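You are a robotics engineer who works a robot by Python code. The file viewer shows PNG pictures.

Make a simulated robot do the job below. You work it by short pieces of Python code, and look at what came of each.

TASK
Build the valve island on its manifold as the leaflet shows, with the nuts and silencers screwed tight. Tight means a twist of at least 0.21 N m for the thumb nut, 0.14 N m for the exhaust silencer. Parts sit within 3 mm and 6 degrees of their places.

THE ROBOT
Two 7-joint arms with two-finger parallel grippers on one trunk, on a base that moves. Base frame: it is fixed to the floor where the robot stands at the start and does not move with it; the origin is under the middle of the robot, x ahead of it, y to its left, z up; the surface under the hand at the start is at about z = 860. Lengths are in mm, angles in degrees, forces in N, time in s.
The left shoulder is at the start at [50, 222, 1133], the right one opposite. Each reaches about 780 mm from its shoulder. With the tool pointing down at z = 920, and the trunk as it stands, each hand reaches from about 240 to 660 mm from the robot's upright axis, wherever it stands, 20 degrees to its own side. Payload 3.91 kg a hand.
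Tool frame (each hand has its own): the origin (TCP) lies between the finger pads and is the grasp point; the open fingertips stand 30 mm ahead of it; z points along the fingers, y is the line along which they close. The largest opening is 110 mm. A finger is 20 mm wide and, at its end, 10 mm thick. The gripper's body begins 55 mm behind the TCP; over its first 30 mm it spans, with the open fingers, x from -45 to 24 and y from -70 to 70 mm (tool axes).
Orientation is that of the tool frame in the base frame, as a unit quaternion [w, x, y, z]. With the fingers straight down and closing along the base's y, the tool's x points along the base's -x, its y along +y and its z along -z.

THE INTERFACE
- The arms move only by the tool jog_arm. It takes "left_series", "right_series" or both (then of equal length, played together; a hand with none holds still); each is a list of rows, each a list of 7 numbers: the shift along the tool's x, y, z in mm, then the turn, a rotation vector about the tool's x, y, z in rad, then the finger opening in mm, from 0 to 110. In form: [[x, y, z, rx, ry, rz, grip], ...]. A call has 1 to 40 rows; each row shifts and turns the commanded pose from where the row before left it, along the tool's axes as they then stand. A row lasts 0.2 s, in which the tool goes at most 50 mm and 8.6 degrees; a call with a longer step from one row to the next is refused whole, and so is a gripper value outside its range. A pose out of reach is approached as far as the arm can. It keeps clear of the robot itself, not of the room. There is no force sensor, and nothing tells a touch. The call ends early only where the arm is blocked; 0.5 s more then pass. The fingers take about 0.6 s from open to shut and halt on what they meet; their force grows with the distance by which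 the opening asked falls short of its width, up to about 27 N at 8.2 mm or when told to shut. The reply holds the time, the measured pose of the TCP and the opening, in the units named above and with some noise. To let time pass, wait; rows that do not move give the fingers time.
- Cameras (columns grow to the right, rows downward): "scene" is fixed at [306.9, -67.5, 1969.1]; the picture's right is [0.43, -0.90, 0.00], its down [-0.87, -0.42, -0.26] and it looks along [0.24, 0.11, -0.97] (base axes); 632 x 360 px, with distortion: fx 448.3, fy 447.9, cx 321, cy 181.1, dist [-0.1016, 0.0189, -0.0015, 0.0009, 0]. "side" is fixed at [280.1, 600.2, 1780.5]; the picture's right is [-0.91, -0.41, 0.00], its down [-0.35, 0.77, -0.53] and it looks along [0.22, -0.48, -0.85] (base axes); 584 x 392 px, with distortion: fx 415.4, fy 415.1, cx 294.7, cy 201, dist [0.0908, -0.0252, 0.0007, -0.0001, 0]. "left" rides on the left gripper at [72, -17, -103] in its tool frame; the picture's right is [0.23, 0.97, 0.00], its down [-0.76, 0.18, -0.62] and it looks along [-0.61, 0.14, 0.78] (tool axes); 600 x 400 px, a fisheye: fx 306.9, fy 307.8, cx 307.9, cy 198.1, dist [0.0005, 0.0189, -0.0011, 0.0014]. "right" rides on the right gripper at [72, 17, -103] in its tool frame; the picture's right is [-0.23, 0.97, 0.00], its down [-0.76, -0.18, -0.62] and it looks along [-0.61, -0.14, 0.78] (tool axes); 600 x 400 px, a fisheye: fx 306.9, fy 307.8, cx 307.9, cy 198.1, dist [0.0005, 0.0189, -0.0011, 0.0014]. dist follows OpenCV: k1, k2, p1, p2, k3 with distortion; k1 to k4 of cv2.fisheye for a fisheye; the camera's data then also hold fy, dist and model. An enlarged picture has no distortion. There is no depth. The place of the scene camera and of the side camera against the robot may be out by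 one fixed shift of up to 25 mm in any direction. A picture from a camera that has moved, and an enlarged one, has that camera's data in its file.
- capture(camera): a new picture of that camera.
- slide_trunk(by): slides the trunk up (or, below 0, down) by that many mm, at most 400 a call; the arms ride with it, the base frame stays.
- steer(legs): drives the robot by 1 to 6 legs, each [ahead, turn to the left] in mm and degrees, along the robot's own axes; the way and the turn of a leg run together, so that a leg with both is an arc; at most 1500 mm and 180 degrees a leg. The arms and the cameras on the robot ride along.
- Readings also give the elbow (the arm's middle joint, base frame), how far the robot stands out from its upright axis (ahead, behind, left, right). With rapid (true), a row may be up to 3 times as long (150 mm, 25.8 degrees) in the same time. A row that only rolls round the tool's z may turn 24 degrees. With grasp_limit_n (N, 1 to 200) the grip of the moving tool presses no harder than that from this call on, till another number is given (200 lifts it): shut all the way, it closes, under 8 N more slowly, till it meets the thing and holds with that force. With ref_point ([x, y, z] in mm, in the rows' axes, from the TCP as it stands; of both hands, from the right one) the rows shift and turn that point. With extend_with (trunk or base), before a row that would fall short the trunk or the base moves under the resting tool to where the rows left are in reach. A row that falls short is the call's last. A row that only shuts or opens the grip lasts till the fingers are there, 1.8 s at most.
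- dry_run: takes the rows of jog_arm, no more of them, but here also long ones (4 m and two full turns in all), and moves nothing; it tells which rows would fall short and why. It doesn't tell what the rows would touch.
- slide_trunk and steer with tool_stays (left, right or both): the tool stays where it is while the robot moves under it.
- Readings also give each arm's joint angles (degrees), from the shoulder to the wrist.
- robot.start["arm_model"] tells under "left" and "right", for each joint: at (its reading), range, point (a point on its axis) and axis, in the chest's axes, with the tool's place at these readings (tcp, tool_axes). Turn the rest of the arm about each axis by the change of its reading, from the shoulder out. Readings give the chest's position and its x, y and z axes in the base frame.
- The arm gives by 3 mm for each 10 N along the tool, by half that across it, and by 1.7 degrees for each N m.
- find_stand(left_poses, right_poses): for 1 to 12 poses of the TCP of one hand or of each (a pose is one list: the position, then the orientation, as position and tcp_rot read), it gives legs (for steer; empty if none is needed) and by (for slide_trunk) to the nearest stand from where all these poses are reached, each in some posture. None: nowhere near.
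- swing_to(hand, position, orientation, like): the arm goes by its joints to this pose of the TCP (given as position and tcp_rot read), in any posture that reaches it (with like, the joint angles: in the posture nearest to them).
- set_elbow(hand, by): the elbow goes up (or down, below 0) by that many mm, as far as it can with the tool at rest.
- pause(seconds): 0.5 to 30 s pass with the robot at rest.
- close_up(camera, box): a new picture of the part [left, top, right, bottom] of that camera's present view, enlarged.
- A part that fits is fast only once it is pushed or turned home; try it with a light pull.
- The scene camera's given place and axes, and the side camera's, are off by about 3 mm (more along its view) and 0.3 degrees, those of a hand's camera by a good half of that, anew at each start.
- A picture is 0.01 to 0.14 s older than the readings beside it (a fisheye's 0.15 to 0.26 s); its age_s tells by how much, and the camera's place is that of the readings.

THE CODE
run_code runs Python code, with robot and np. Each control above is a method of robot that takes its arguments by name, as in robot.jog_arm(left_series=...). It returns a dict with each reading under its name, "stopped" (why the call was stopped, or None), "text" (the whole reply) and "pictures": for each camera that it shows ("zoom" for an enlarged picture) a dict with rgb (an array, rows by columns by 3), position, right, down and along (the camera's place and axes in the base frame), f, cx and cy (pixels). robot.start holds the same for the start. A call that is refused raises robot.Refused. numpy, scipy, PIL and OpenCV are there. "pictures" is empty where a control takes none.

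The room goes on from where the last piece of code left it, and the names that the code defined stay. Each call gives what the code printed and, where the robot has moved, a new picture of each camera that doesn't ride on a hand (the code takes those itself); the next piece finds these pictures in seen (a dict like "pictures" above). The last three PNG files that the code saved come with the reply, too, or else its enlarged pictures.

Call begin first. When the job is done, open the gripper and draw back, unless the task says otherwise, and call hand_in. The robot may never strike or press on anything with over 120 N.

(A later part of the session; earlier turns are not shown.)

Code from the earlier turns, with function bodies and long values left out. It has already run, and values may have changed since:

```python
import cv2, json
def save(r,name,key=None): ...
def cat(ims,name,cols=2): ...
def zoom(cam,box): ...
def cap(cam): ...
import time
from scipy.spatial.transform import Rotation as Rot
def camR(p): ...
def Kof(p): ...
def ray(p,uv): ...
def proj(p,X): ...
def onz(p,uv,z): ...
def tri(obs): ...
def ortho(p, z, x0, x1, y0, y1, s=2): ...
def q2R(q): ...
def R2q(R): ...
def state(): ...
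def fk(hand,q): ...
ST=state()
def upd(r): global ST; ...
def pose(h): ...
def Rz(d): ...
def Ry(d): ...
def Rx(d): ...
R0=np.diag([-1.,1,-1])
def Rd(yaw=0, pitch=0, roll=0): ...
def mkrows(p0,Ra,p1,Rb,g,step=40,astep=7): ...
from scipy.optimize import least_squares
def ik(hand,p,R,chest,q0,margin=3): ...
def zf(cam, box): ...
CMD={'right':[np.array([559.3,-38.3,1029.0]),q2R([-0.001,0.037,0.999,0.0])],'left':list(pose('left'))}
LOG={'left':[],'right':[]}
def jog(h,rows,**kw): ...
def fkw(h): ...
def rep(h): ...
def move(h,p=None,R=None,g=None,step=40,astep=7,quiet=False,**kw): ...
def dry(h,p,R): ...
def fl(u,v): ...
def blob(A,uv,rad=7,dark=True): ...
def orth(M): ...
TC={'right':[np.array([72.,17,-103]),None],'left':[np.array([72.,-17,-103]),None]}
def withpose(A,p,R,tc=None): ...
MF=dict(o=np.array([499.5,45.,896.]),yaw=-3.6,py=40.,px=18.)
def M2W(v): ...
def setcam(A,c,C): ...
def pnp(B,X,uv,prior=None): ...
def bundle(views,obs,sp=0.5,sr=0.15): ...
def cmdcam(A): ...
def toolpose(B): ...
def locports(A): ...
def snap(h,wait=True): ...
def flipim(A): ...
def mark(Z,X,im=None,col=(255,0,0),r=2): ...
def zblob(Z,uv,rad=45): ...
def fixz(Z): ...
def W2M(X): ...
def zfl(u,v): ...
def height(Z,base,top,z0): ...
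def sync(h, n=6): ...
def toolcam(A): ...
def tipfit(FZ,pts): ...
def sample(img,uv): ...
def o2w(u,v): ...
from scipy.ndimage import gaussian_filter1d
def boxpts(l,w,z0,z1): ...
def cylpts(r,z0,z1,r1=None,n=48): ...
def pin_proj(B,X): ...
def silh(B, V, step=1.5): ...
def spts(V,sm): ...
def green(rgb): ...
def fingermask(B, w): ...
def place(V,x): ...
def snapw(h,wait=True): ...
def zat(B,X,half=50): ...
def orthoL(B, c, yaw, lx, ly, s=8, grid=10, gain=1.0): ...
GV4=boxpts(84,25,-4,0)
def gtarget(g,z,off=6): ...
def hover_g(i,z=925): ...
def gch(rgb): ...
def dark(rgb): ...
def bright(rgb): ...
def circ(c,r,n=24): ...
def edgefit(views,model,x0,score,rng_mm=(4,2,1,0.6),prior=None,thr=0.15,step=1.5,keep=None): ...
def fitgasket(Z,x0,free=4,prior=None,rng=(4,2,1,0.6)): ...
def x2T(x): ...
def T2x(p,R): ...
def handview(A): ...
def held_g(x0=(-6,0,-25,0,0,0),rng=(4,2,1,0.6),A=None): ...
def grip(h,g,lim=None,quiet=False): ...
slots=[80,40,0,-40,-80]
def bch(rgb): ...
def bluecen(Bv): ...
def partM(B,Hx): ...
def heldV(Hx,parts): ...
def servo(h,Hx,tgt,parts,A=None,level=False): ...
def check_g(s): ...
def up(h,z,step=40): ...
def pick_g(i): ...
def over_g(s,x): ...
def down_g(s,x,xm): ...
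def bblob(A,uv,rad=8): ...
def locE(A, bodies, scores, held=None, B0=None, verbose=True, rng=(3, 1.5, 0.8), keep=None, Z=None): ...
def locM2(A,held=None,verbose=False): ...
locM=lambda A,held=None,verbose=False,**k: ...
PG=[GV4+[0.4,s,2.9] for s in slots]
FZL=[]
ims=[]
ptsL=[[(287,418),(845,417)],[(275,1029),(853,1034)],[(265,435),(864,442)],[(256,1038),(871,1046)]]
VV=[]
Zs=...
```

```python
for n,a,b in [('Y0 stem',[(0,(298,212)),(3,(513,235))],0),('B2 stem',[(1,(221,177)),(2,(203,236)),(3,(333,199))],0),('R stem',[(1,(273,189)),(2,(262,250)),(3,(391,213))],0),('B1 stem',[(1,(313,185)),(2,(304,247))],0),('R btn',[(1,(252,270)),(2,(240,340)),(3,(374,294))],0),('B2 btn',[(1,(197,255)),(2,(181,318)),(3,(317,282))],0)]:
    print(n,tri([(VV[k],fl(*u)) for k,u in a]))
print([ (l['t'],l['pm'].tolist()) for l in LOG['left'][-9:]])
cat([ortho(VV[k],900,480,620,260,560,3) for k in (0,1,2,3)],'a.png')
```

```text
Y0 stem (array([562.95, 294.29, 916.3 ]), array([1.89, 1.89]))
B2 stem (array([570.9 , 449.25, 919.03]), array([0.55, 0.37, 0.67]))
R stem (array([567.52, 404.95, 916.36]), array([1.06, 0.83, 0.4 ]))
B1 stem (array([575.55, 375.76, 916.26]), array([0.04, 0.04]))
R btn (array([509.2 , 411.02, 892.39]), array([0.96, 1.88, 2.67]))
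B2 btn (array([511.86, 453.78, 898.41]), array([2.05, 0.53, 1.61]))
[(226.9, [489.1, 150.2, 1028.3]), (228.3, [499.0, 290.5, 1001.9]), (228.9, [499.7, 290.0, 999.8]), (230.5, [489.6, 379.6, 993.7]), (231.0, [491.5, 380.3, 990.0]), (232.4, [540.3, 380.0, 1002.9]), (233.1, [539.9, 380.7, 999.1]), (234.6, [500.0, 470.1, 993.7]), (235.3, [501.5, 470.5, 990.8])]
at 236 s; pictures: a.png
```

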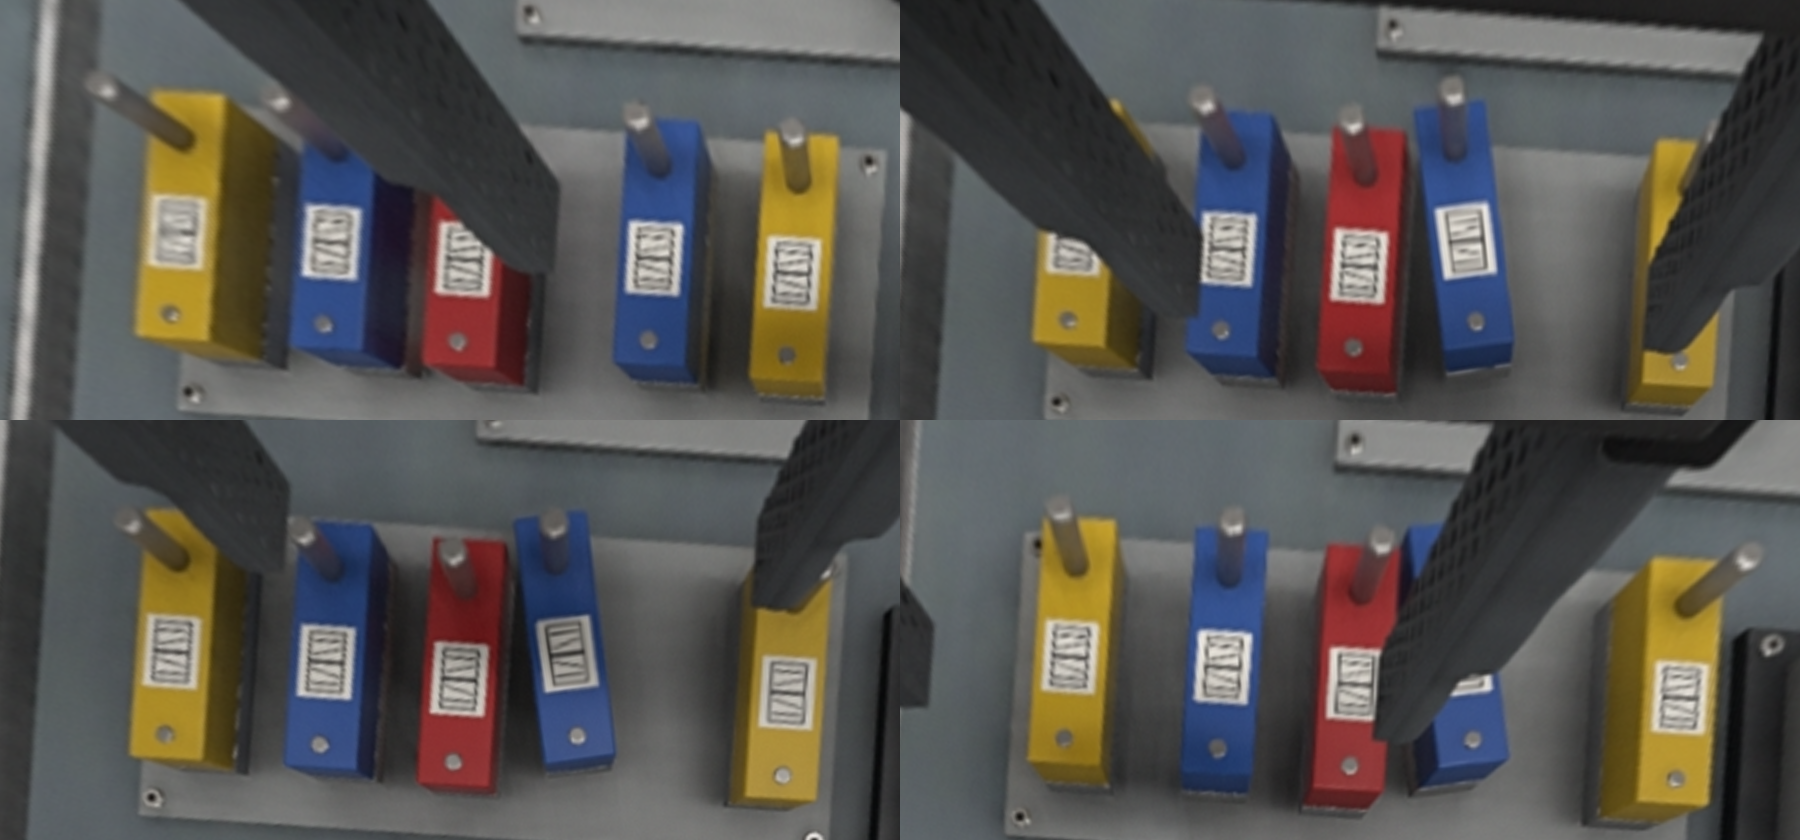

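```python
Z=FZL[2][1][1]
for u in [(1093,301),(1033,299),(990,452),(1145,120)]:
    d=ray(Z,zfl(*u))[0]; print(u,[ (Z['position']+d*(xx-Z['position'][0])/d[0]-[0,-15.05,0]).round(1).tolist() for xx in (10,)])
def sat(rgb):
    f=cv2.GaussianBlur(rgb.astype(np.float32),(0,0),0.6); return (f.max(2)-f.min(2))/50
def blu(rgb):
    f=cv2.GaussianBlur(rgb.astype(np.float32),(0,0),0.6); return (f[...,2]-0.5*(f[...,0]+f[...,1]))/50
def red(rgb):
    f=cv2.GaussianBlur(rgb.astype(np.float32),(0,0),0.6); return (f[...,0]-0.5*(f[...,2]+f[...,1]))/50
def yel(rgb):
    f=cv2.GaussianBlur(rgb.astype(np.float32),(0,0),0.6); return (0.5*(f[...,0]+f[...,1])-f[...,2])/50
def wht(rgb):
    f=cv2.GaussianBlur(rgb.astype(np.float32),(0,0),0.6); return f.min(2)/60
def rect(l,w,cx=0,z=0): return np.array([[cx+l/2,w/2,z],[cx+l/2,-w/2,z],[cx-l/2,-w/2,z],[cx-l/2,w/2,z]])
VK={'Y0':[np.r_[530,296,899,-3.6],yel],'B1':[np.r_[541,371,899,7.5],blu],'R':[np.r_[534,407,899,-3],red],'B2':[np.r_[538.5,451,899,-3.5],blu],'Y1':[np.r_[543,503,899,-3.6],yel]}
for k,vs in (('B2',[1,2,3]),('R',[1,2]),('Y0',[0,3]),('Y1',[0,2,3])):
    x0,sc=VK[k]
    x,info=edgefit([VV[i] for i in vs],lambda x:[place(V,np.r_[x[:4],0,0]) for V in (boxpts(x[4],x[5],-x[6],0),rect(x[7],x[8],x[9]))],np.r_[x0,82,25,22,24,18,0],[sc,wht],(4,2,1))
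    print(k,x,info['n'],round(info['med'],2))
    if k=='B2': cat(info['ims'],'a.png')
cat([orthoL(Zs[1],np.array([534,407,899.]),-3,50,60,8,10,1.4)],'b.png',1)
```

```text
(1093, 301) [[10.0, -14.2, 1.6]]
(1033, 299) [[10.0, -10.3, 2.9]]
(990, 452) [[10.0, -10.5, 27.7]]
(1145, 120) [[10.0, -13.5, -19.6]]
B2 [544.8  451.99 897.69  -3.79  81.67  24.42  19.69  24.43  18.49  -5.83] 593 0.17
R [542.31 408.34 891.21  -3.8   85.91  25.16   2.57  25.48  18.97  -5.67] 406 0.11
Y0 [535.52 296.28 895.79  -3.85  82.54  24.06  19.61  25.06  18.84  -4.34] 441 0.1
Y1 [550.59 504.31 896.56  -4.09  83.08  23.38  20.06  24.82  19.48  -6.2 ] 623 0.32
at 236 s; pictures: a.png, b.png
```

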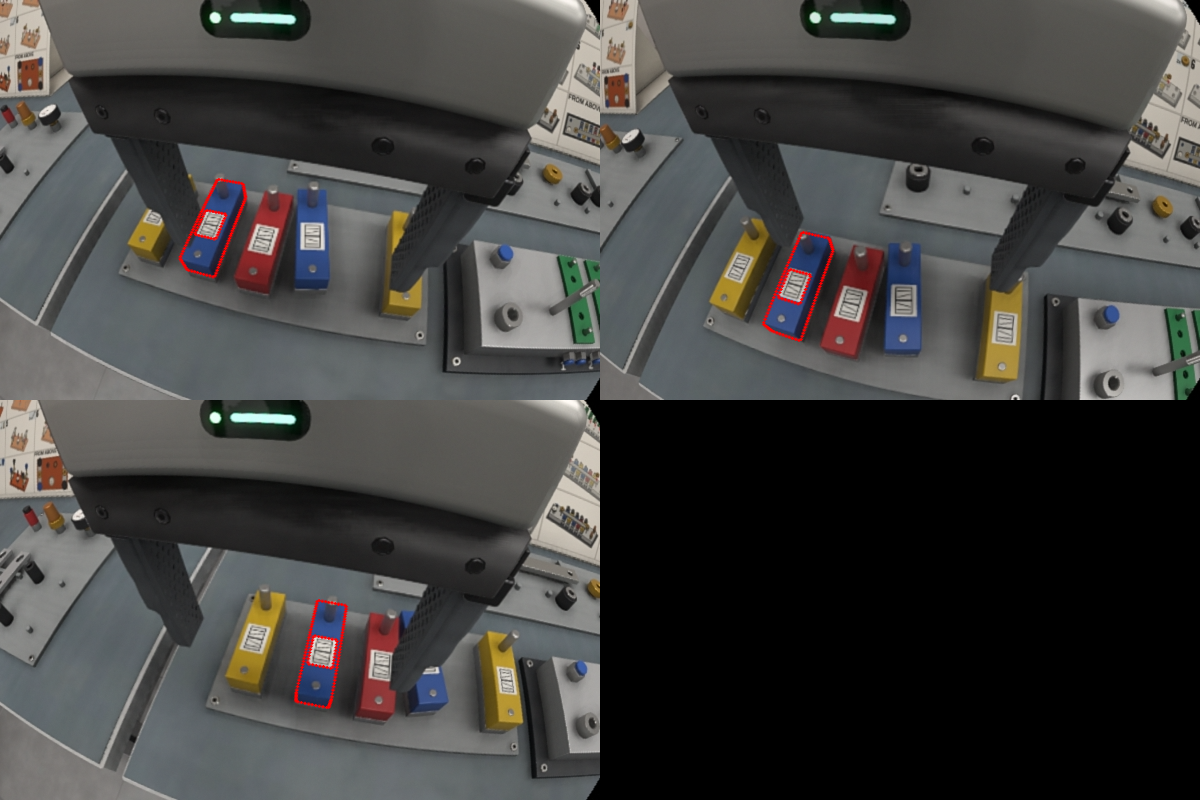

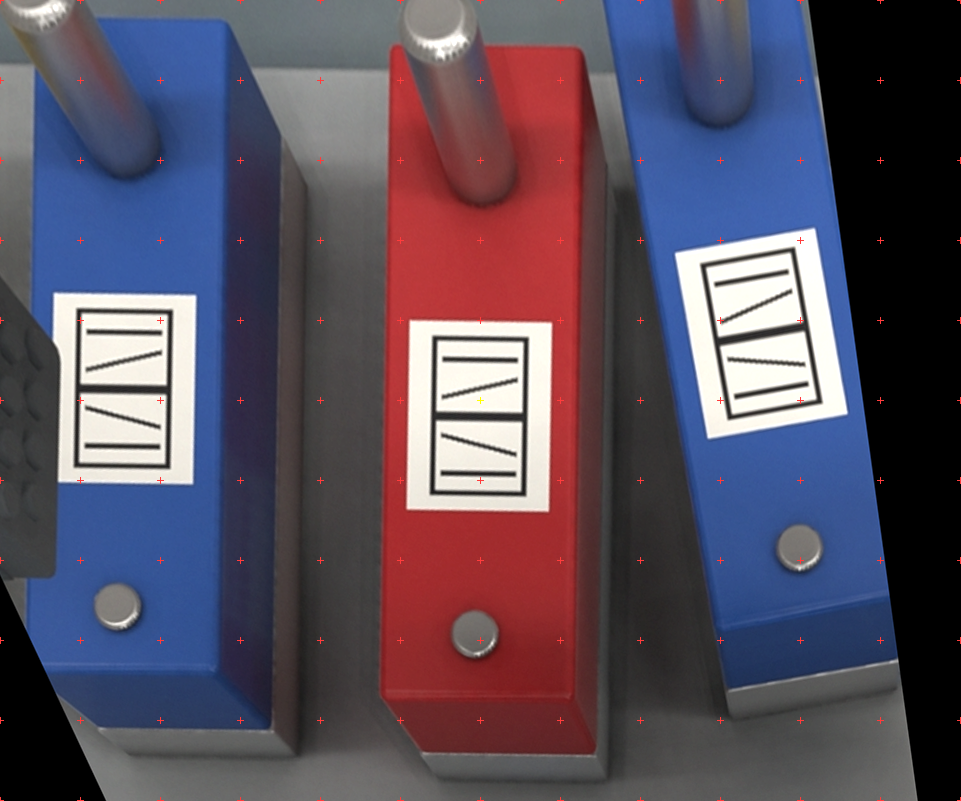

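```python
def multifit(views,model,x0,sc,prior,rng_mm=(3,1.5,0.8),sp=0.6,sr=0.15,use=None,step=2.5,thr=0.15):
    nx=len(x0); N=len(views); X=np.r_[x0,np.zeros(6*N)]; X0=X.copy(); pr=np.r_[prior,np.tile([sp]*3+[sr]*3,N)]
    tp=[toolpose(B) for B in views]
    def cam(i,X):
        e=X[nx+6*i:nx+6*i+6]; return withpose(views[i],tp[i][0]+e[:3],Rot.from_rotvec(np.radians(e[3:])).as_matrix()@tp[i][1])
    Ss=[{f:f(B['rgb']) for f in set(sc)} for B in views]; Ms=[fingermask(B,B['w']).astype(np.float32) for B in views]
    for rg in rng_mm:
        data=[]; Vs=model(X[:nx])
        for i in range(N):
            B=cam(i,X); dd=[]
            for bi,V in enumerate(Vs):
                if use is not None and not use(i,bi): continue
                sm=silh(B,V,step); P,T=spts(V,sm); uv=proj(B,P); tt=proj(B,P+T/np.linalg.norm(T,axis=1,keepdims=True)*.1)-uv
                tt/=np.linalg.norm(tt,axis=1,keepdims=True)+1e-12; nn=np.c_[tt[:,1],-tt[:,0]]
                ppm=B['f']/np.linalg.norm(V.mean(0)-B['position']); R_=max(rg*ppm,2.5); ds=np.arange(-R_-2,R_+2.01,0.5)
                G=uv[:,None,:]+ds[None,:,None]*nn[:,None,:]; prof=sample(Ss[i][sc[bi]],G); ok=~np.isnan(prof).any(1)
                ok&=np.nan_to_num(sample(Ms[i],G)).max(1)<0.01
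                prof=np.nan_to_num(prof); g=-gaussian_filter1d(prof,2,axis=1,order=1,mode='nearest')
                k=g.argmax(1); ok&=(k>2)&(k<len(ds)-3); k=np.clip(k,3,len(ds)-4); ii=np.arange(len(k))
                ok&=(prof[ii,np.clip(k-5,0,None)]-prof[ii,np.clip(k+5,None,len(ds)-1)])>thr
                a,b,c=g[ii,k-1],g[ii,k],g[ii,k+1]; d=ds[k]+0.25*(a-c)/np.minimum(a-2*b+c,-1e-9)
                if ok.sum(): dd.append((bi,sm[ok],(uv+d[:,None]*nn)[ok],nn[ok],ppm))
            data.append(dd)
        def f(X):
            Vs=model(X[:nx]); r=[]
            for i,dd in enumerate(data):
                B=cam(i,X); r+=[(((proj(B,spts(Vs[bi],sm)[0])-e)*nn).sum(1))/ppm/0.25 for bi,sm,e,nn,ppm in dd]
            return np.concatenate(r+[(X-X0)/pr])
        n=sum(len(d[1]) for dd in data for d in dd)
        def loss(z):
            rho=np.array([np.log1p(z),1/(1+z),-1/(1+z)**2]); rho[0,n:]=z[n:]; rho[1,n:]=1; rho[2,n:]=0; return rho
        s=least_squares(f,X,loss=loss,f_scale=max(1,rg*.7),max_nfev=25); X=s.x
    return X[:nx],[cam(i,X) for i in range(N)],dict(n=n,med=np.median(np.abs(s.fun[:n]))*.25,e=X[nx:].reshape(N,6),sd=np.sqrt(np.diag(np.linalg.pinv(s.jac.T@s.jac)))[:nx])
names=['Y0','B1','R','B2','Y1']; init=[[535.5,296.3,-3.8],[547,370.5,7.5],[540.5,408,-3.8],[545,452,-3.8],[550,504,-4]]
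def mdl(x):
    z,L_,W_,H_,l_,w_,c_=x[:7]; out=[]
    for i in range(5):
        xx=np.r_[x[7+3*i:9+3*i],z,x[9+3*i],0,0]; out+=[place(boxpts(L_,W_,-H_,0),xx),place(rect(l_,w_,c_),xx)]
    return out+[M2W(V) for V in PG[:3]]
sc=[yel,wht,blu,wht,red,wht,blu,wht,yel,wht,gch,gch,gch]
t0=time.time()
x,cams,info=multifit(VV,mdl,np.r_[896.5,82.5,24.4,20,24.5,18.5,-5.5,np.ravel(init)],sc,[9]*22,use=lambda i,bi: not(i==0 and bi in(2,3)) and not(i==3 and bi>=10))
print(x[:7],x[7:].reshape(5,3),info,time.time()-t0)
```

```text
[893.29  83.65  24.58  19.72  25.23  18.77  -5.88] [[537.89 297.96  -3.74]
 [551.02 374.37   7.22]
 [542.21 410.02  -3.56]
 [547.95 455.48  -3.58]
 [551.31 508.13  -3.6 ]] {'n': 2403, 'med': np.float64(0.16702433978934297), 'e': array([[-0.48,  1.98, -0.55, -0.21, -0.14,  0.06],
       [ 0.63,  1.5 , -0.33,  0.14, -0.26,  0.25],
       [ 0.66,  2.08, -1.87,  0.14, -0.19,  0.23],
       [ 0.48,  3.42, -0.23,  0.01, -0.05,  0.18]]), 'sd': array([0.45, 0.19, 0.06, 0.08, 0.07, 0.06, 0.04, 0.24, 0.17, 0.07, 0.29, 0.2 , 0.08, 0.29, 0.25, 0.09, 0.32, 0.33, 0.08, 0.36, 0.44, 0.1 ])} 6.2018702030181885
at 236 s; pictures: none, as the robot has not moved
```

```python
VBOX=boxpts(83.6,24.75,-20,0); VLAB=rect(24.45,18.4,-5.9); VALL=[boxpts(84,25,-30,0),cylpts(4.2,0,23)+[27,0,0]]
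for i,k in enumerate(names): VK[k][0]=np.r_[x[7+3*i],x[8+3*i]-2,893.5,x[9+3*i]]
def stemkeep(pose_of):
    def kp(bi,P,x,B):
        V=place(VALL[1],pose_of(x)); hull=cv2.convexHull(proj(B,V).astype(np.float32)); ppm=B['f']/150
        return np.array([cv2.pointPolygonTest(hull,(float(u),float(v)),True)<-2.5*ppm for u,v in proj(B,P)])
    return kp
def bodymask_keep(B,P):
    return np.ones(len(P),bool)
def fitvalve(Z,x0,sc,free=4,prior=None,rng=(4,2,1,0.6)):
    po=(lambda y:np.r_[y,0,0]) if free==4 else (lambda y:y)
    return edgefit([Z],lambda y:[place(VBOX,po(y)),place(VLAB,po(y))],x0[:free],[sc,wht],rng,prior=prior,keep=stemkeep(po),step=1.2)
def hover_v(k,off=5,g=40,z=955):
    v,sc=VK[k]; up('left',1000); move('left',gtarget(v,1000,off-18),Rd(v[3]),g=g,quiet=True)
    move('left',gtarget(v,z+3,off-18),quiet=True); move('left',gtarget(v,z,off-18),quiet=True)
    B=cmdcam(snapw('left')); Z=zat(B,v[:3]-[0,0,5],95); x,info=fitvalve(Z,v,sc,rng=(6,4,2,1,.6)); print(k,x,info['n'],round(info['med'],3),'moved',x-v,info['sd']); VK[k][0]=x
    return B,Z,info
B,Z,info=hover_v('B2'); cat([flipim(B)]+info['ims'],'a.png'); cat([orthoL(Z,VK['B2'][0][:3],VK['B2'][0][3],52,20,10,10,1.3)],'b.png',1)
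```

```text
B2 [546.96 451.48 894.4   -3.93] 267 0.06 moved [-0.99 -2.    0.9  -0.34] [0.07 0.02 0.15 0.03]
at 239 s; pictures: scene, side, a.png, b.png
```

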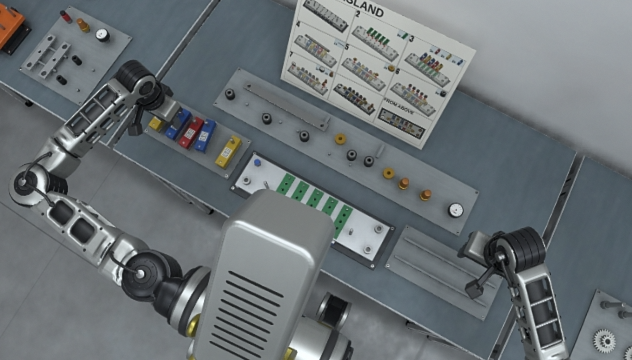

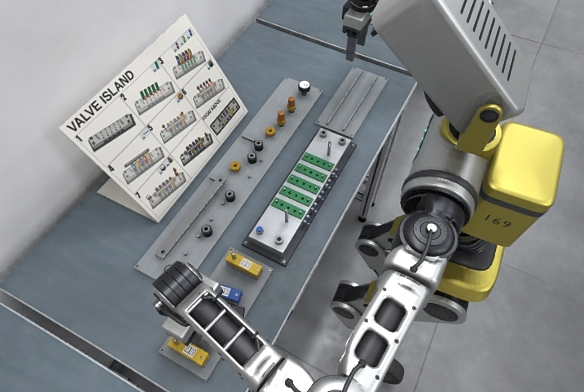

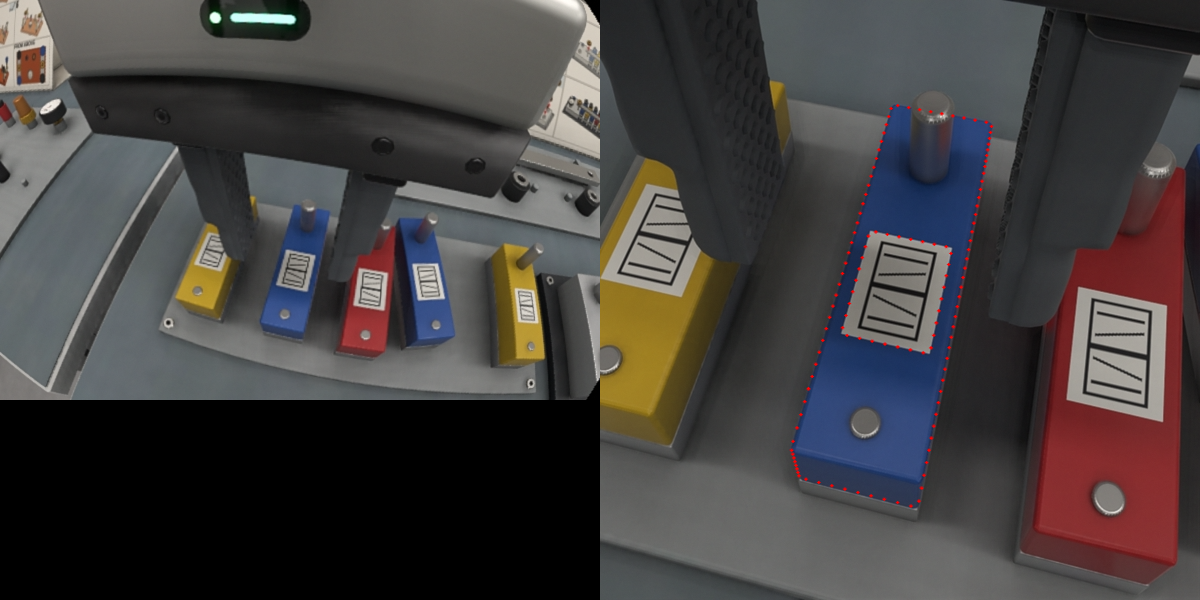

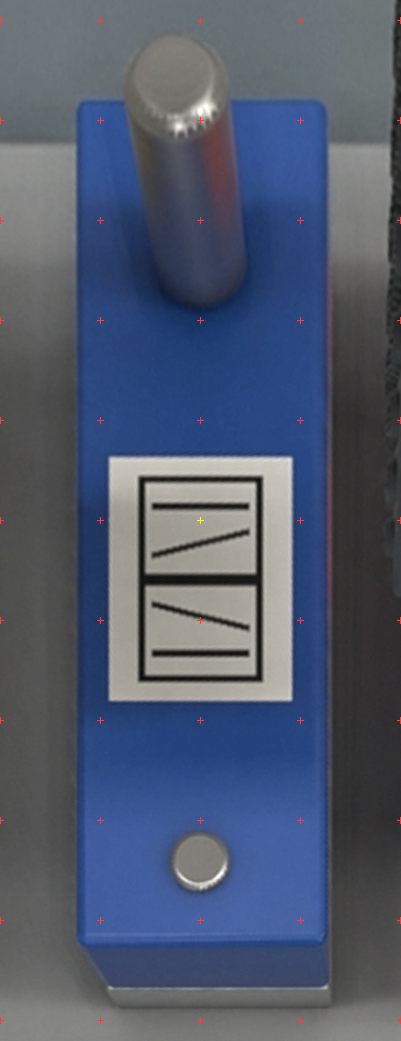

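```python
VALL=[boxpts(84,25,-30,0),cylpts(4.5,0,23.5)+[26,0,0]]
def held_v(sc,x0=(-5,0,-9.5,0,0,0),rng=(4,2,1,0.6),A=None,pri=(9,9,9,9,1,0.5)):
    A=A or snapw('left'); H=handview(A); Z=zat(H,np.array(x0[:3])-[16,0,3],100); x,info=fitvalve(Z,np.array(x0,float),sc,6,prior=list(pri),rng=rng)
    print('in hand',x,info['n'],round(info['med'],3)); return x,info,A
def down_v(k,off=5,g=34):
    v,sc=VK[k]; move('left',gtarget(v,955,off),Rd(v[3]),g=g,quiet=True)
    move('left',gtarget(v,v[2]+36,off),step=15,quiet=True)
    x,info,A=held_v(sc,(-off,0,-36,0,0,0))
    p,R=CMD['left']; corr=R@R0.T@np.array([x[0]+off,x[1],x[2]+36]); print('corr',corr); assert np.abs(corr).max()<4
    move('left',p+corr+[0,0,-26.5],Rz(x[3])@R,step=8)
    return held_v(sc,(-off,0,-9.5,0,0,0))
x,info,A=down_v('B2'); i1=info
assert abs(x[1])<1.5
grip('left',0,25); up('left',CMD['left'][0][2]+12,6); HV,info,A=held_v(blu,x); cat(i1['ims']+info['ims'],'a.png')
```

```text
in hand [ -4.03   0.13 -35.74   0.28   0.84   1.69] 265 0.073
corr [0.98 0.07 0.26]
l cmd [552.93 451.21 904.16] ypr -3.6 -0.0 0.0 d [ 0.17 -0.41 -0.86] fk [-0.45  0.88 -2.03] dr [-0.11  0.   -0.02] g 33.7 q [ 83  82 -90  98  88 -84  13] cz 1132.0
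in hand [-5.49  1.17 -9.06 -0.12  1.55  2.24] 218 0.071
grip 24.6
in hand [-5.42  0.48 -9.39  0.25  2.07  2.13] 150 0.052
at 245 s; pictures: scene, side, a.png
```

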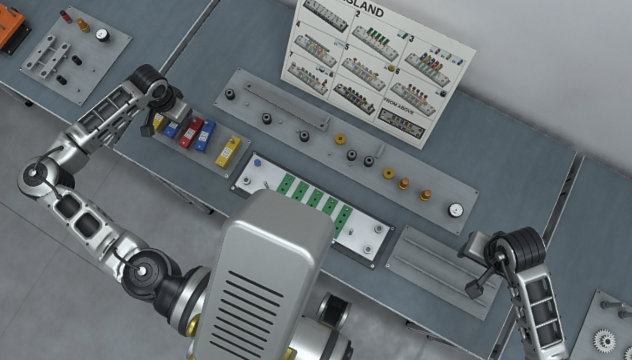

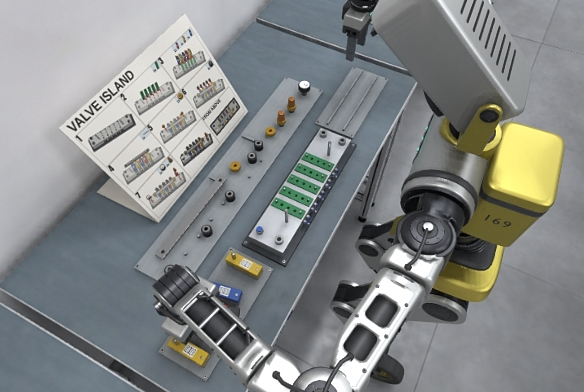

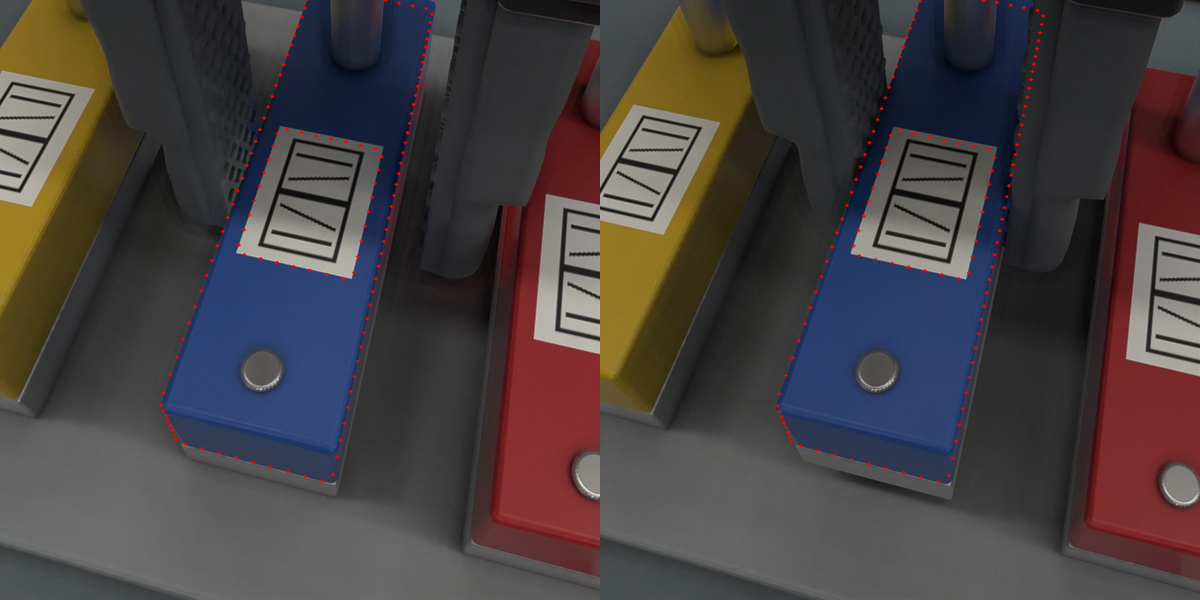

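```python
VTOP=rect(83.8,24.8,0,-0.4); VEND=np.array([[-42,12.5,-20],[-42,-12.5,-20],[-42,-12.5,-5],[-42,12.5,-5.]])
def fitvalve(Z,x0,sc,free=4,prior=None,rng=(4,2,1,0.6)):
    po=(lambda y:np.r_[y,0,0]) if free==4 else (lambda y:y)
    sk=stemkeep(po)
    def kp(bi,P,x,B):
        p,R=x2T(po(x)); Q=(P-p)@R; ok=sk(bi,P,x,B)
        if bi==0: ok&=(Q[:,0]>-40)&(np.abs(Q[:,1])+np.abs(Q[:,0])<52.5)
        if bi==2: ok&=(Q[:,2]<-19.9)&(np.abs(Q[:,1])<11)
        return ok
    return edgefit([Z],lambda y:[place(V,po(y)) for V in (VTOP,VLAB,VEND)],x0[:free],[sc,wht,sc],rng,prior=prior,keep=kp,step=1.0)
def held_v(sc,x0=(-5,0,-9.5,0,0,0),rng=(4,2,1,0.6),A=None,free=4,pri=None):
    A=A or snapw('left'); H=handview(A); Z=zat(H,np.array(x0[:3])-[16,0,3],100); x,info=fitvalve(Z,np.array(x0,float),sc,free,prior=pri,rng=rng)
    if free==4: x=np.r_[x,0,0]
    info['Z']=Z; info['ims']=[mark(Z,place(np.array([[-42,12.5,-30],[-42,-12.5,-30],[-42,0,-30]]),x),info['ims'][0][::-1,::-1].copy(),(0,255,0),2)[::-1,::-1]]
    print('in hand',x,info['n'],round(info['med'],3)); return x,info,A
x4,i4,A=held_v(blu,np.r_[HV[:4],0,0],A=A); x6,i6,A=held_v(blu,x4,A=A,free=6); print(i6['sd'])
xz,iz=fitvalve(Z,VK['B2'][0],blu); print(xz,iz['med']); xz,iz=fitvalve(Z,np.r_[xz,0,0],blu,6); print(xz,iz['med'])
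cat(i4['ims']+i6['ims'],'a.png')
```

```text
in hand [-5.99  0.18 -7.48 -0.2   0.    0.  ] 145 0.06
in hand [-5.83  0.26 -7.8  -0.06  0.61 -0.02] 145 0.036
[0.06 0.04 0.13 0.07 0.17 0.43]
[546.49 451.3  895.56  -3.9 ] 0.03195367147359273
[546.5  451.29 895.54  -3.9   -0.01   0.29] 0.03240219990979269
at 245 s; pictures: a.png
```

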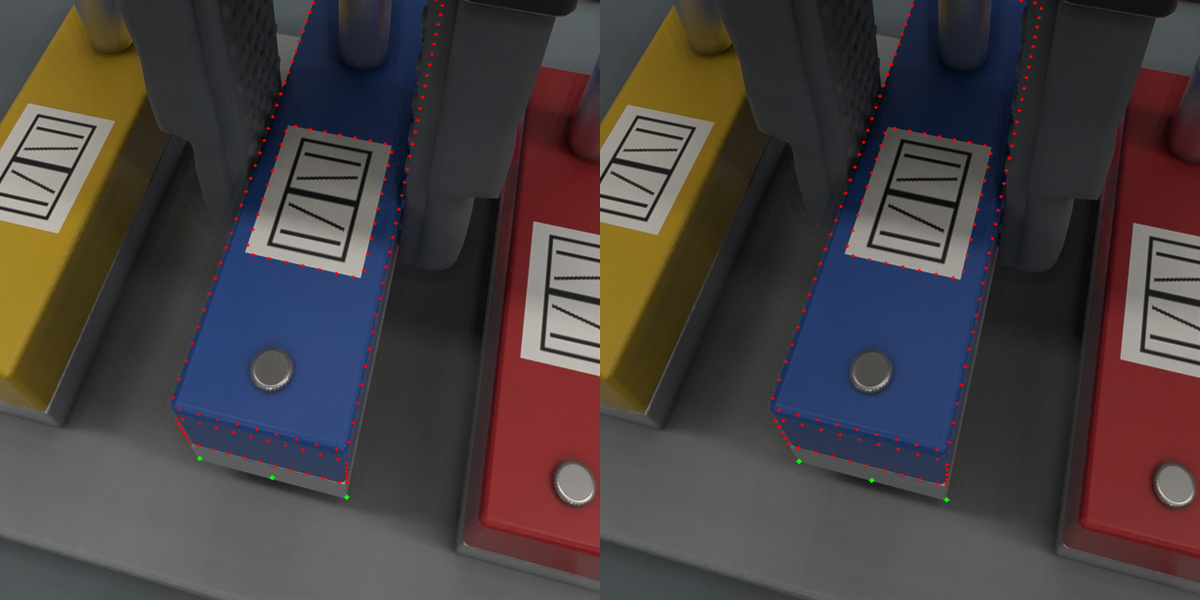

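```python
HV=np.r_[(x4[:4]+x6[:4])/2,0.3,0]
PV={}  # station -> score of placed valve
def locV(A,held=None,verbose=False,station=None,**k):
    # landmarks: free gaskets, and top faces/labels of placed valves
    bodies=[];scs=[];tags=[]
    for s in slots:
        if s in PV: bodies+=[VLAB+[0,s,VZ],VTOP+[0,s,VZ]]; scs+=[wht,PV[s]]; tags+=['lab','top']
        else: bodies.append(GV4+[0.4,s,2.9]); scs.append(gch); tags.append('g')
    B=cmdcam(A); p0,Rr=toolpose(B)
    def T(x): return Rot.from_rotvec(np.radians(x[3:])).as_matrix()
    Wb=[M2W(V) for V in bodies]
    def model(x): return [(V-p0-x[:3])@T(x)+p0 for V in Wb]
    hm=np.zeros((400,600),np.uint8); vm=np.zeros((400,600),np.uint8); sm_=np.zeros((400,600),np.uint8)
    def fill(m,Bv,V): cv2.fillConvexPoly(m,cv2.convexHull(np.round(proj(Bv,V)).astype(np.int32)),1)
    for V in (held or []): fill(hm,handview(A),V)
    for s in PV: fill(vm,B,M2W(VALL[0]+[0,s,VZ])); fill(sm_,B,M2W(VALL[1]+[0,s,VZ]))
    for V in OCC: fill(sm_,B,M2W(V))
    dl=lambda m:cv2.dilate(m,np.ones((9,9),np.uint8)).astype(np.float32)
    mg=dl(hm|vm|sm_); mv=dl(hm|sm_)
    def kp(bi,P,x,Bv):
        ok=np.nan_to_num(sample(mg if tags[bi]=='g' else mv,proj(B,P)[:,None,:])[:,0],nan=1)<0.01
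        if tags[bi]=='top':
            c=W2M(B['position']); Q=W2M(P)-bodies[bi].mean(0); side=np.sign(bodies[bi].mean(0)[1]-c[1])
            ok&=(Q[:,0]>40)|((Q[:,1]*side>11)&(Q[:,0]>-39))
        return ok
    x,info=edgefit([B],model,np.zeros(6),scs,(3,1.5,0.8),prior=[2,2,2,.07,.07,.07],keep=kp,step=2.5)
    if verbose: print('locV',x,info['n'],round(info['med'],3))
    Bn=withpose(A,p0+x[:3],T(x)@Rr); Bn['info']=info; return Bn
VZ=33.0
OCC=[cylpts(4,0,53)+[-13.5,s,0] for s in (114.7,-114.7)]
locM=locV
def over_v(s,HV):
    up('left',1015); move('left',M2W([-HV[0],s,118]),Rd(MF['yaw']),quiet=True); move('left',M2W([-HV[0],s,70]),step=20,quiet=True)
    servo('left',HV,[0,s,50,0],VALL); servo('left',HV,[0,s,45,0],VALL)
    A=snapw('left'); B=locV(A,heldV(HV,VALL),True); print(partM(B,HV)); return A,B
A,B=over_v(80,HV)
Z=zat(B,M2W([-35,80,15]),60); im=mark(Z,M2W([[-42,92.5,3],[-42,67.5,3],[-33,80,12],[-33,40,12]])); cat(B['info']['ims']+[im[::-1,::-1]],'a.png')
x4,i4,A=held_v(blu,HV,A=A)
```

```text
locV [-1.35  0.18  0.08  0.18 -0.04  0.34] 341 0.13
part in manifold frame [-1.35 80.31 62.44  0.21  0.27  0.19]
locV [-0.53  0.45  0.59  0.16 -0.04  0.5 ] 343 0.138
part in manifold frame [ 0.8  80.3  50.51  0.16  0.27  0.16]
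locV [-0.8   0.27  1.37  0.17 -0.03  0.18] 330 0.128
[-0.26 79.84 45.77 -0.31  0.28  0.17]
in hand [-5.93  0.19 -7.48 -0.18  0.    0.  ] 145 0.067
at 252 s; pictures: scene, side, a.png
```

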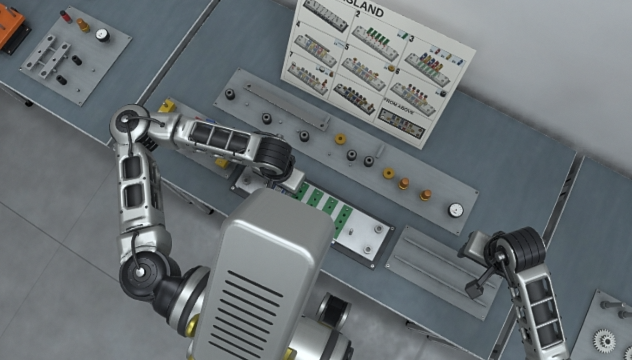

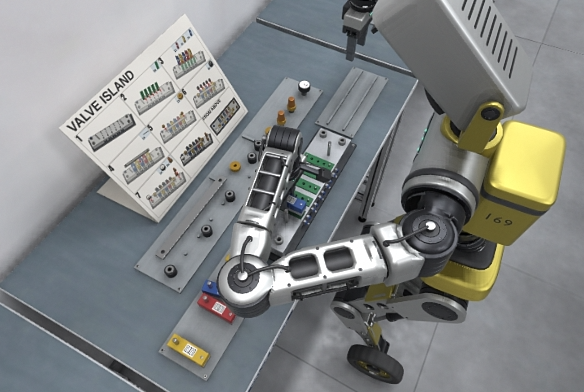

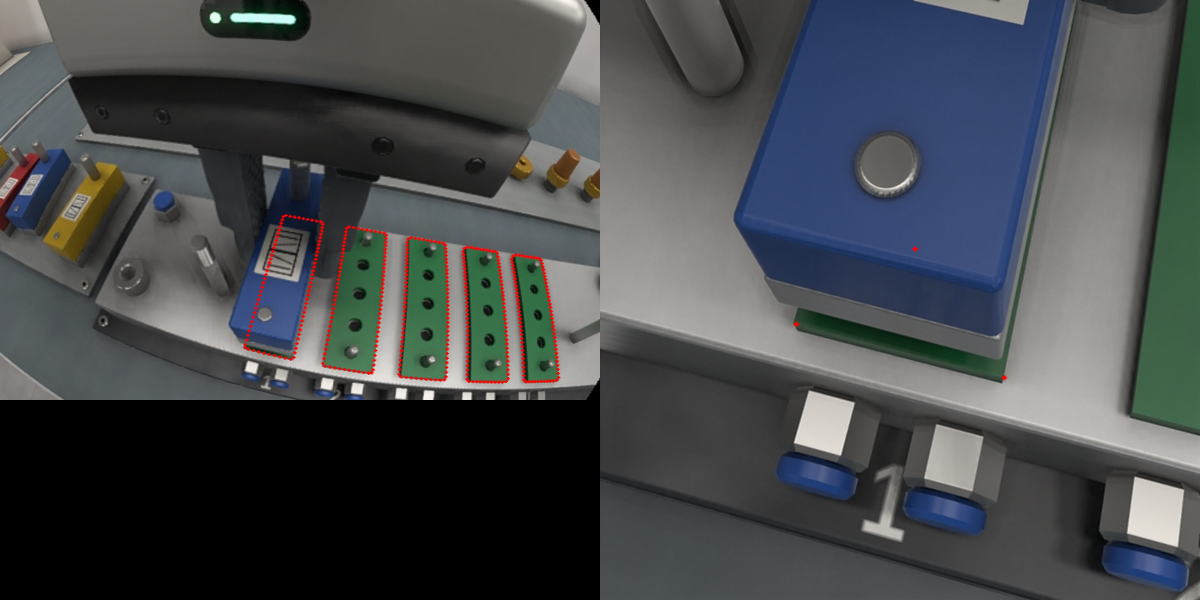

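```python
servo('left',HV,[0,80,39,0],VALL,A)
def stat_v(sc,HV):
    A=snapw('left'); x6,i6,A=held_v(sc,HV,A=A,free=6,pri=[9,9,9,9,9,.5]); B=locV(A,heldV(x6,VALL),True); xm=partM(B,x6); print('  valve',xm); return A,B,xm,i6
A,B,xm,i6=stat_v(blu,HV); cat(B['info']['ims']+i6['ims'],'a.png')
```

```text
locV [-0.8   0.27  1.37  0.17 -0.03  0.18] 330 0.128
part in manifold frame [-0.26 79.84 45.77 -0.31  0.28  0.17]
in hand [-5.78  0.26 -7.8  -0.05  0.61  0.04] 143 0.039
locV [-0.73  0.07  0.47  0.14 -0.03  0.33] 330 0.135
  valve [ 0.21 79.82 37.94  0.23  0.59  0.18]
at 253 s; pictures: scene, side, a.png
```

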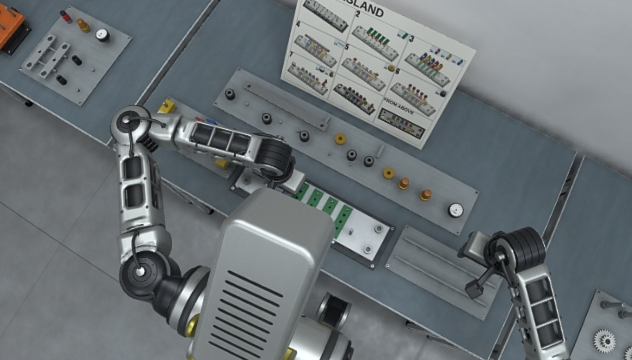

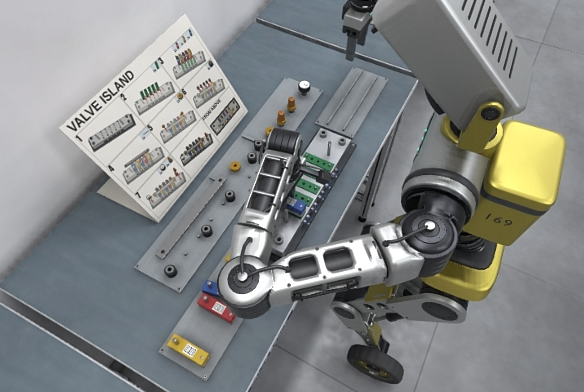

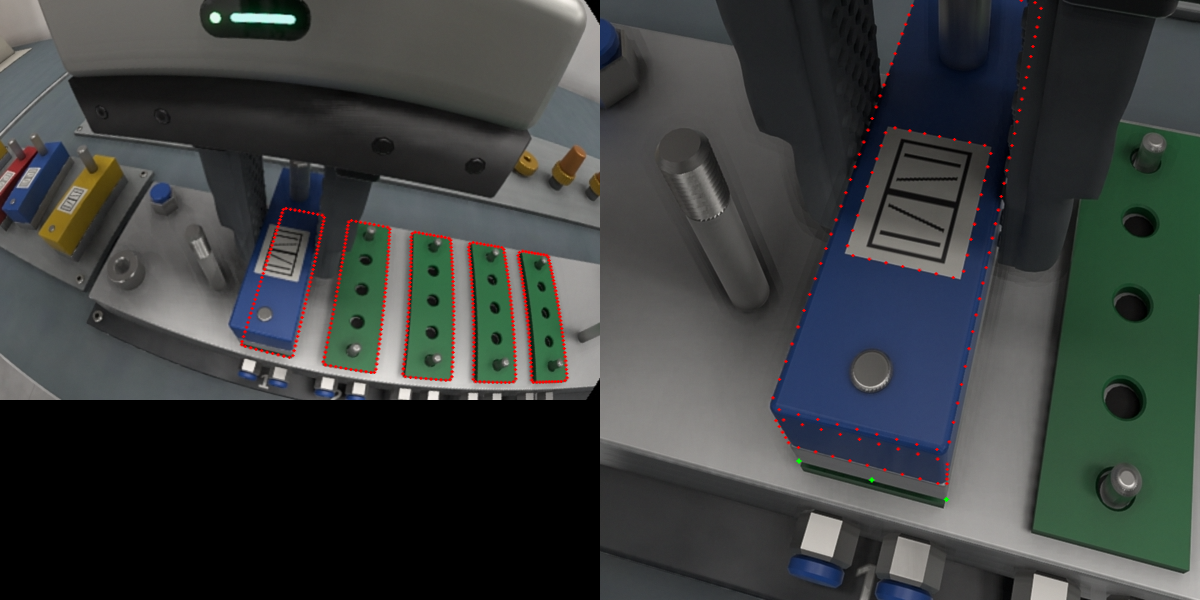

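```python
for d in (3.5,3,2.5):
    up('left',CMD['left'][0][2]-d,2); A,B,xm,i6=stat_v(blu,HV); rep('left')
cat(B['info']['ims']+i6['ims'],'a.png')
```

```text
in hand [-5.78  0.27 -7.8  -0.04  0.61  0.01] 144 0.032
locV [-0.5   0.14  1.14  0.14 -0.04  0.34] 328 0.143
  valve [ 0.45 79.92 35.11  0.25  0.58  0.15]
l cmd [512.17 126.28 938.85] ypr -3.7 -0.0 0.0 d [-0.67 -0.38  0.95] fk [ 0.27 -0.15  0.5 ] dr [-0.11  0.12 -0.01] g 24.6 q [ 85  42 -87 123  87 -92  77] cz 1140.9
in hand [-5.78  0.26 -7.79 -0.04  0.63  0.02] 144 0.035
locV [-0.36  0.12  1.87  0.16 -0.02  0.33] 329 0.141
  valve [ 0.57 79.9  32.85  0.24  0.61  0.18]
l cmd [512.17 126.28 935.85] ypr -3.7 -0.0 0.0 d [-0.37 -1.28  0.55] fk [ 0.35 -0.37  1.55] dr [-0.11  0.12 -0.01] g 24.6 q [ 85  42 -87 122  87 -92  77] cz 1140.9
in hand [-5.78  0.27 -7.79 -0.04  0.62  0.03] 144 0.032
locV [ 0.34 -0.18  0.08  0.12  0.    0.27] 269 0.136
  valve [ 1.29 79.65 28.56  0.18  0.63  0.15]
l cmd [512.17 126.28 933.35] ypr -3.7 -0.0 0.0 d [-0.37 -1.28  3.05] fk [ 0.1  -0.3   3.67] dr [-0.11  0.12 -0.01] g 24.6 q [ 85  42 -87 122  86 -92  77] cz 1140.9
at 257 s; pictures: scene, side, a.png
```

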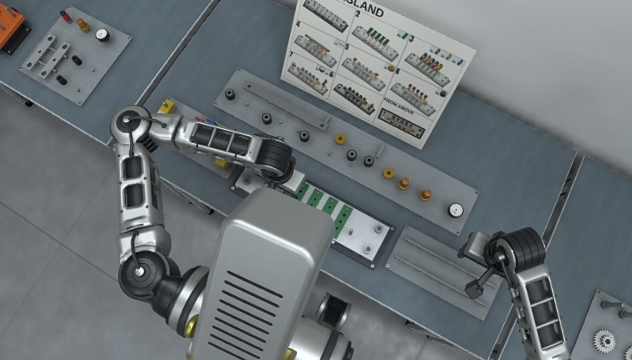

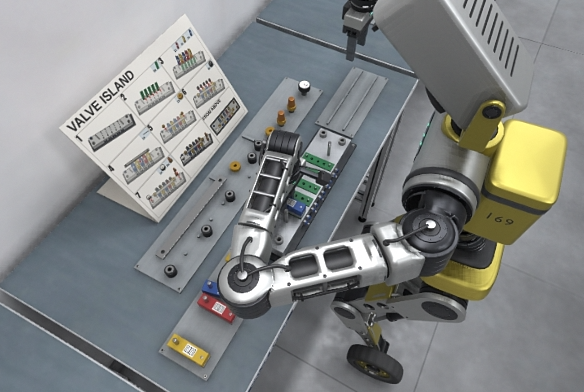

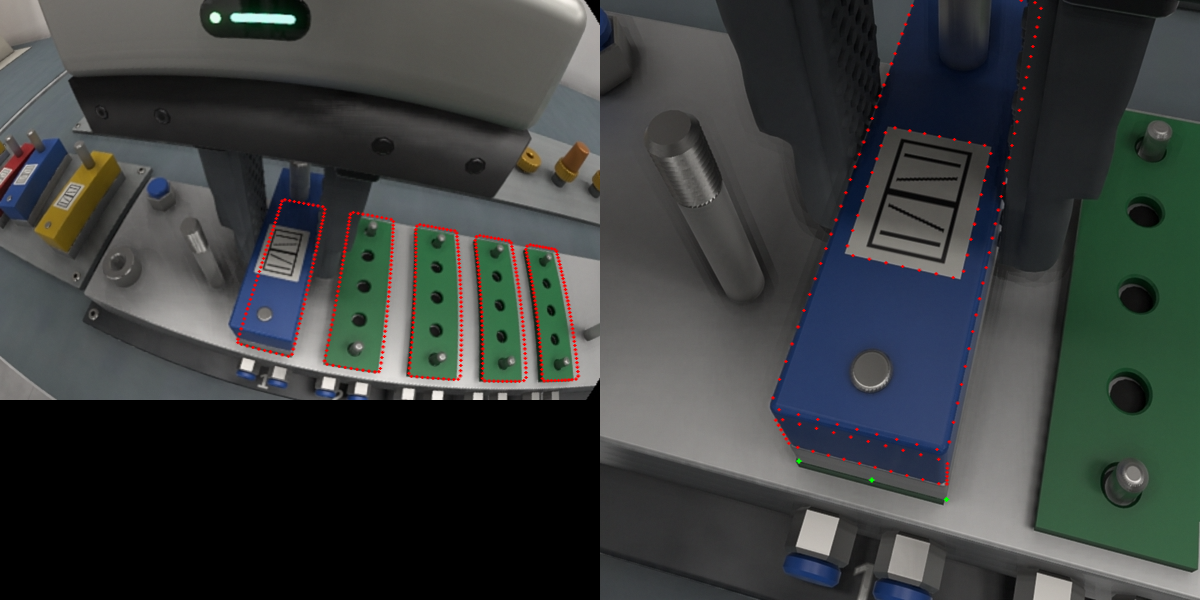

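```python
import inspect
def locV(A,held=None,verbose=False,B0=None,rng=(5,3,1.5,0.8),**k):
    bodies=[];scs=[];tags=[]
    for s in slots:
        if s in PV: bodies+=[VLAB+PVP[s],VTOP+PVP[s]]; scs+=[wht,PV[s]]; tags+=['lab','top']
        else: bodies.append(GV4+[0.4,s,2.9]); scs.append(gch); tags.append('g')
    B=cmdcam(A) if B0 is None else B0; p0,Rr=toolpose(B)
    def T(x): return Rot.from_rotvec(np.radians(x[3:])).as_matrix()
    Wb=[M2W(V) for V in bodies]
    def model(x): return [(V-p0-x[:3])@T(x)+p0 for V in Wb]
    hm=np.zeros((400,600),np.uint8); vm=np.zeros((400,600),np.uint8); sm_=np.zeros((400,600),np.uint8)
    def fill(m,Bv,V): cv2.fillConvexPoly(m,cv2.convexHull(np.round(proj(Bv,V)).astype(np.int32)),1)
    for V in (held or []): fill(hm,handview(A),V)
    for s in PV: fill(vm,B,M2W(VALL[0]+[0,s,VZ])); fill(sm_,B,M2W(VALL[1]+[0,s,VZ]))
    for V in OCC: fill(sm_,B,M2W(V))
    dl=lambda m:cv2.dilate(m,np.ones((9,9),np.uint8)).astype(np.float32)
    mg=dl(hm|vm|sm_); mv=dl(hm|sm_)
    def kp(bi,P,x,Bv):
        ok=np.nan_to_num(sample(mg if tags[bi]=='g' else mv,proj(B,P)[:,None,:])[:,0],nan=1)<0.01
        if tags[bi]=='top':
            c=W2M(B['position']); Q=W2M(P)-bodies[bi].mean(0); side=np.sign(bodies[bi].mean(0)[1]-c[1])
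            ok&=(Q[:,0]>40)|((Q[:,1]*side>11)&(Q[:,0]>-39))
        return ok
    x,info=edgefit([B],model,np.zeros(6),scs,rng,prior=[2,2,2,.07,.07,.07],keep=kp,step=2.0)
    if verbose: print('locV',x,info['n'],round(info['med'],3))
    Bn=withpose(A,p0+x[:3],T(x)@Rr); Bn['info']=info; return Bn
PVP={}; locM=locV
def release_v(s,sc,ease):
    up('left',CMD['left'][0][2]+ease,2); grip('left',30); up('left',CMD['left'][0][2]+30,8)
    move('left',CMD['left'][0]+[0,0,22],quiet=True); move('left',CMD['left'][0]+[-20,0,0],quiet=True)
    A=snapw('left'); B=locV(A,[place(V,np.r_[M2W([0,s,VZ])-CMD['left'][0],MF['yaw'],0,0])@Rz(MF['yaw']) for V in VALL],True)
    Z=zat(B,M2W([-5,s,28]),85); x,info=fitvalve(Z,np.r_[M2W([0,s,VZ]),MF['yaw'],0,0],sc,6)
    print('placed',W2M(x[:3]),x[3:]-[MF['yaw'],0,0],info['n'],round(info['med'],3)); PV[s]=sc; PVP[s]=np.array([0.3,s,VZ]); return A,B,info
A,B,i0=release_v(80,blu,3)
B_,Z,info=hover_v('Y0'); cat(i0['ims']+info['ims'],'a.png')
```

```text
grip 29.5
locV [-0.5   0.14  0.98  0.18 -0.03  0.33] 414 0.149
placed [ 0.25 79.66 33.04] [0.12 0.06 0.81] 234 0.042
Y0 [537.08 296.62 896.44  -4.04] 268 0.054 moved [-0.81  0.67  2.94 -0.3 ] [0.07 0.03 0.18 0.04]
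at 265 s; pictures: scene, side, a.png
```

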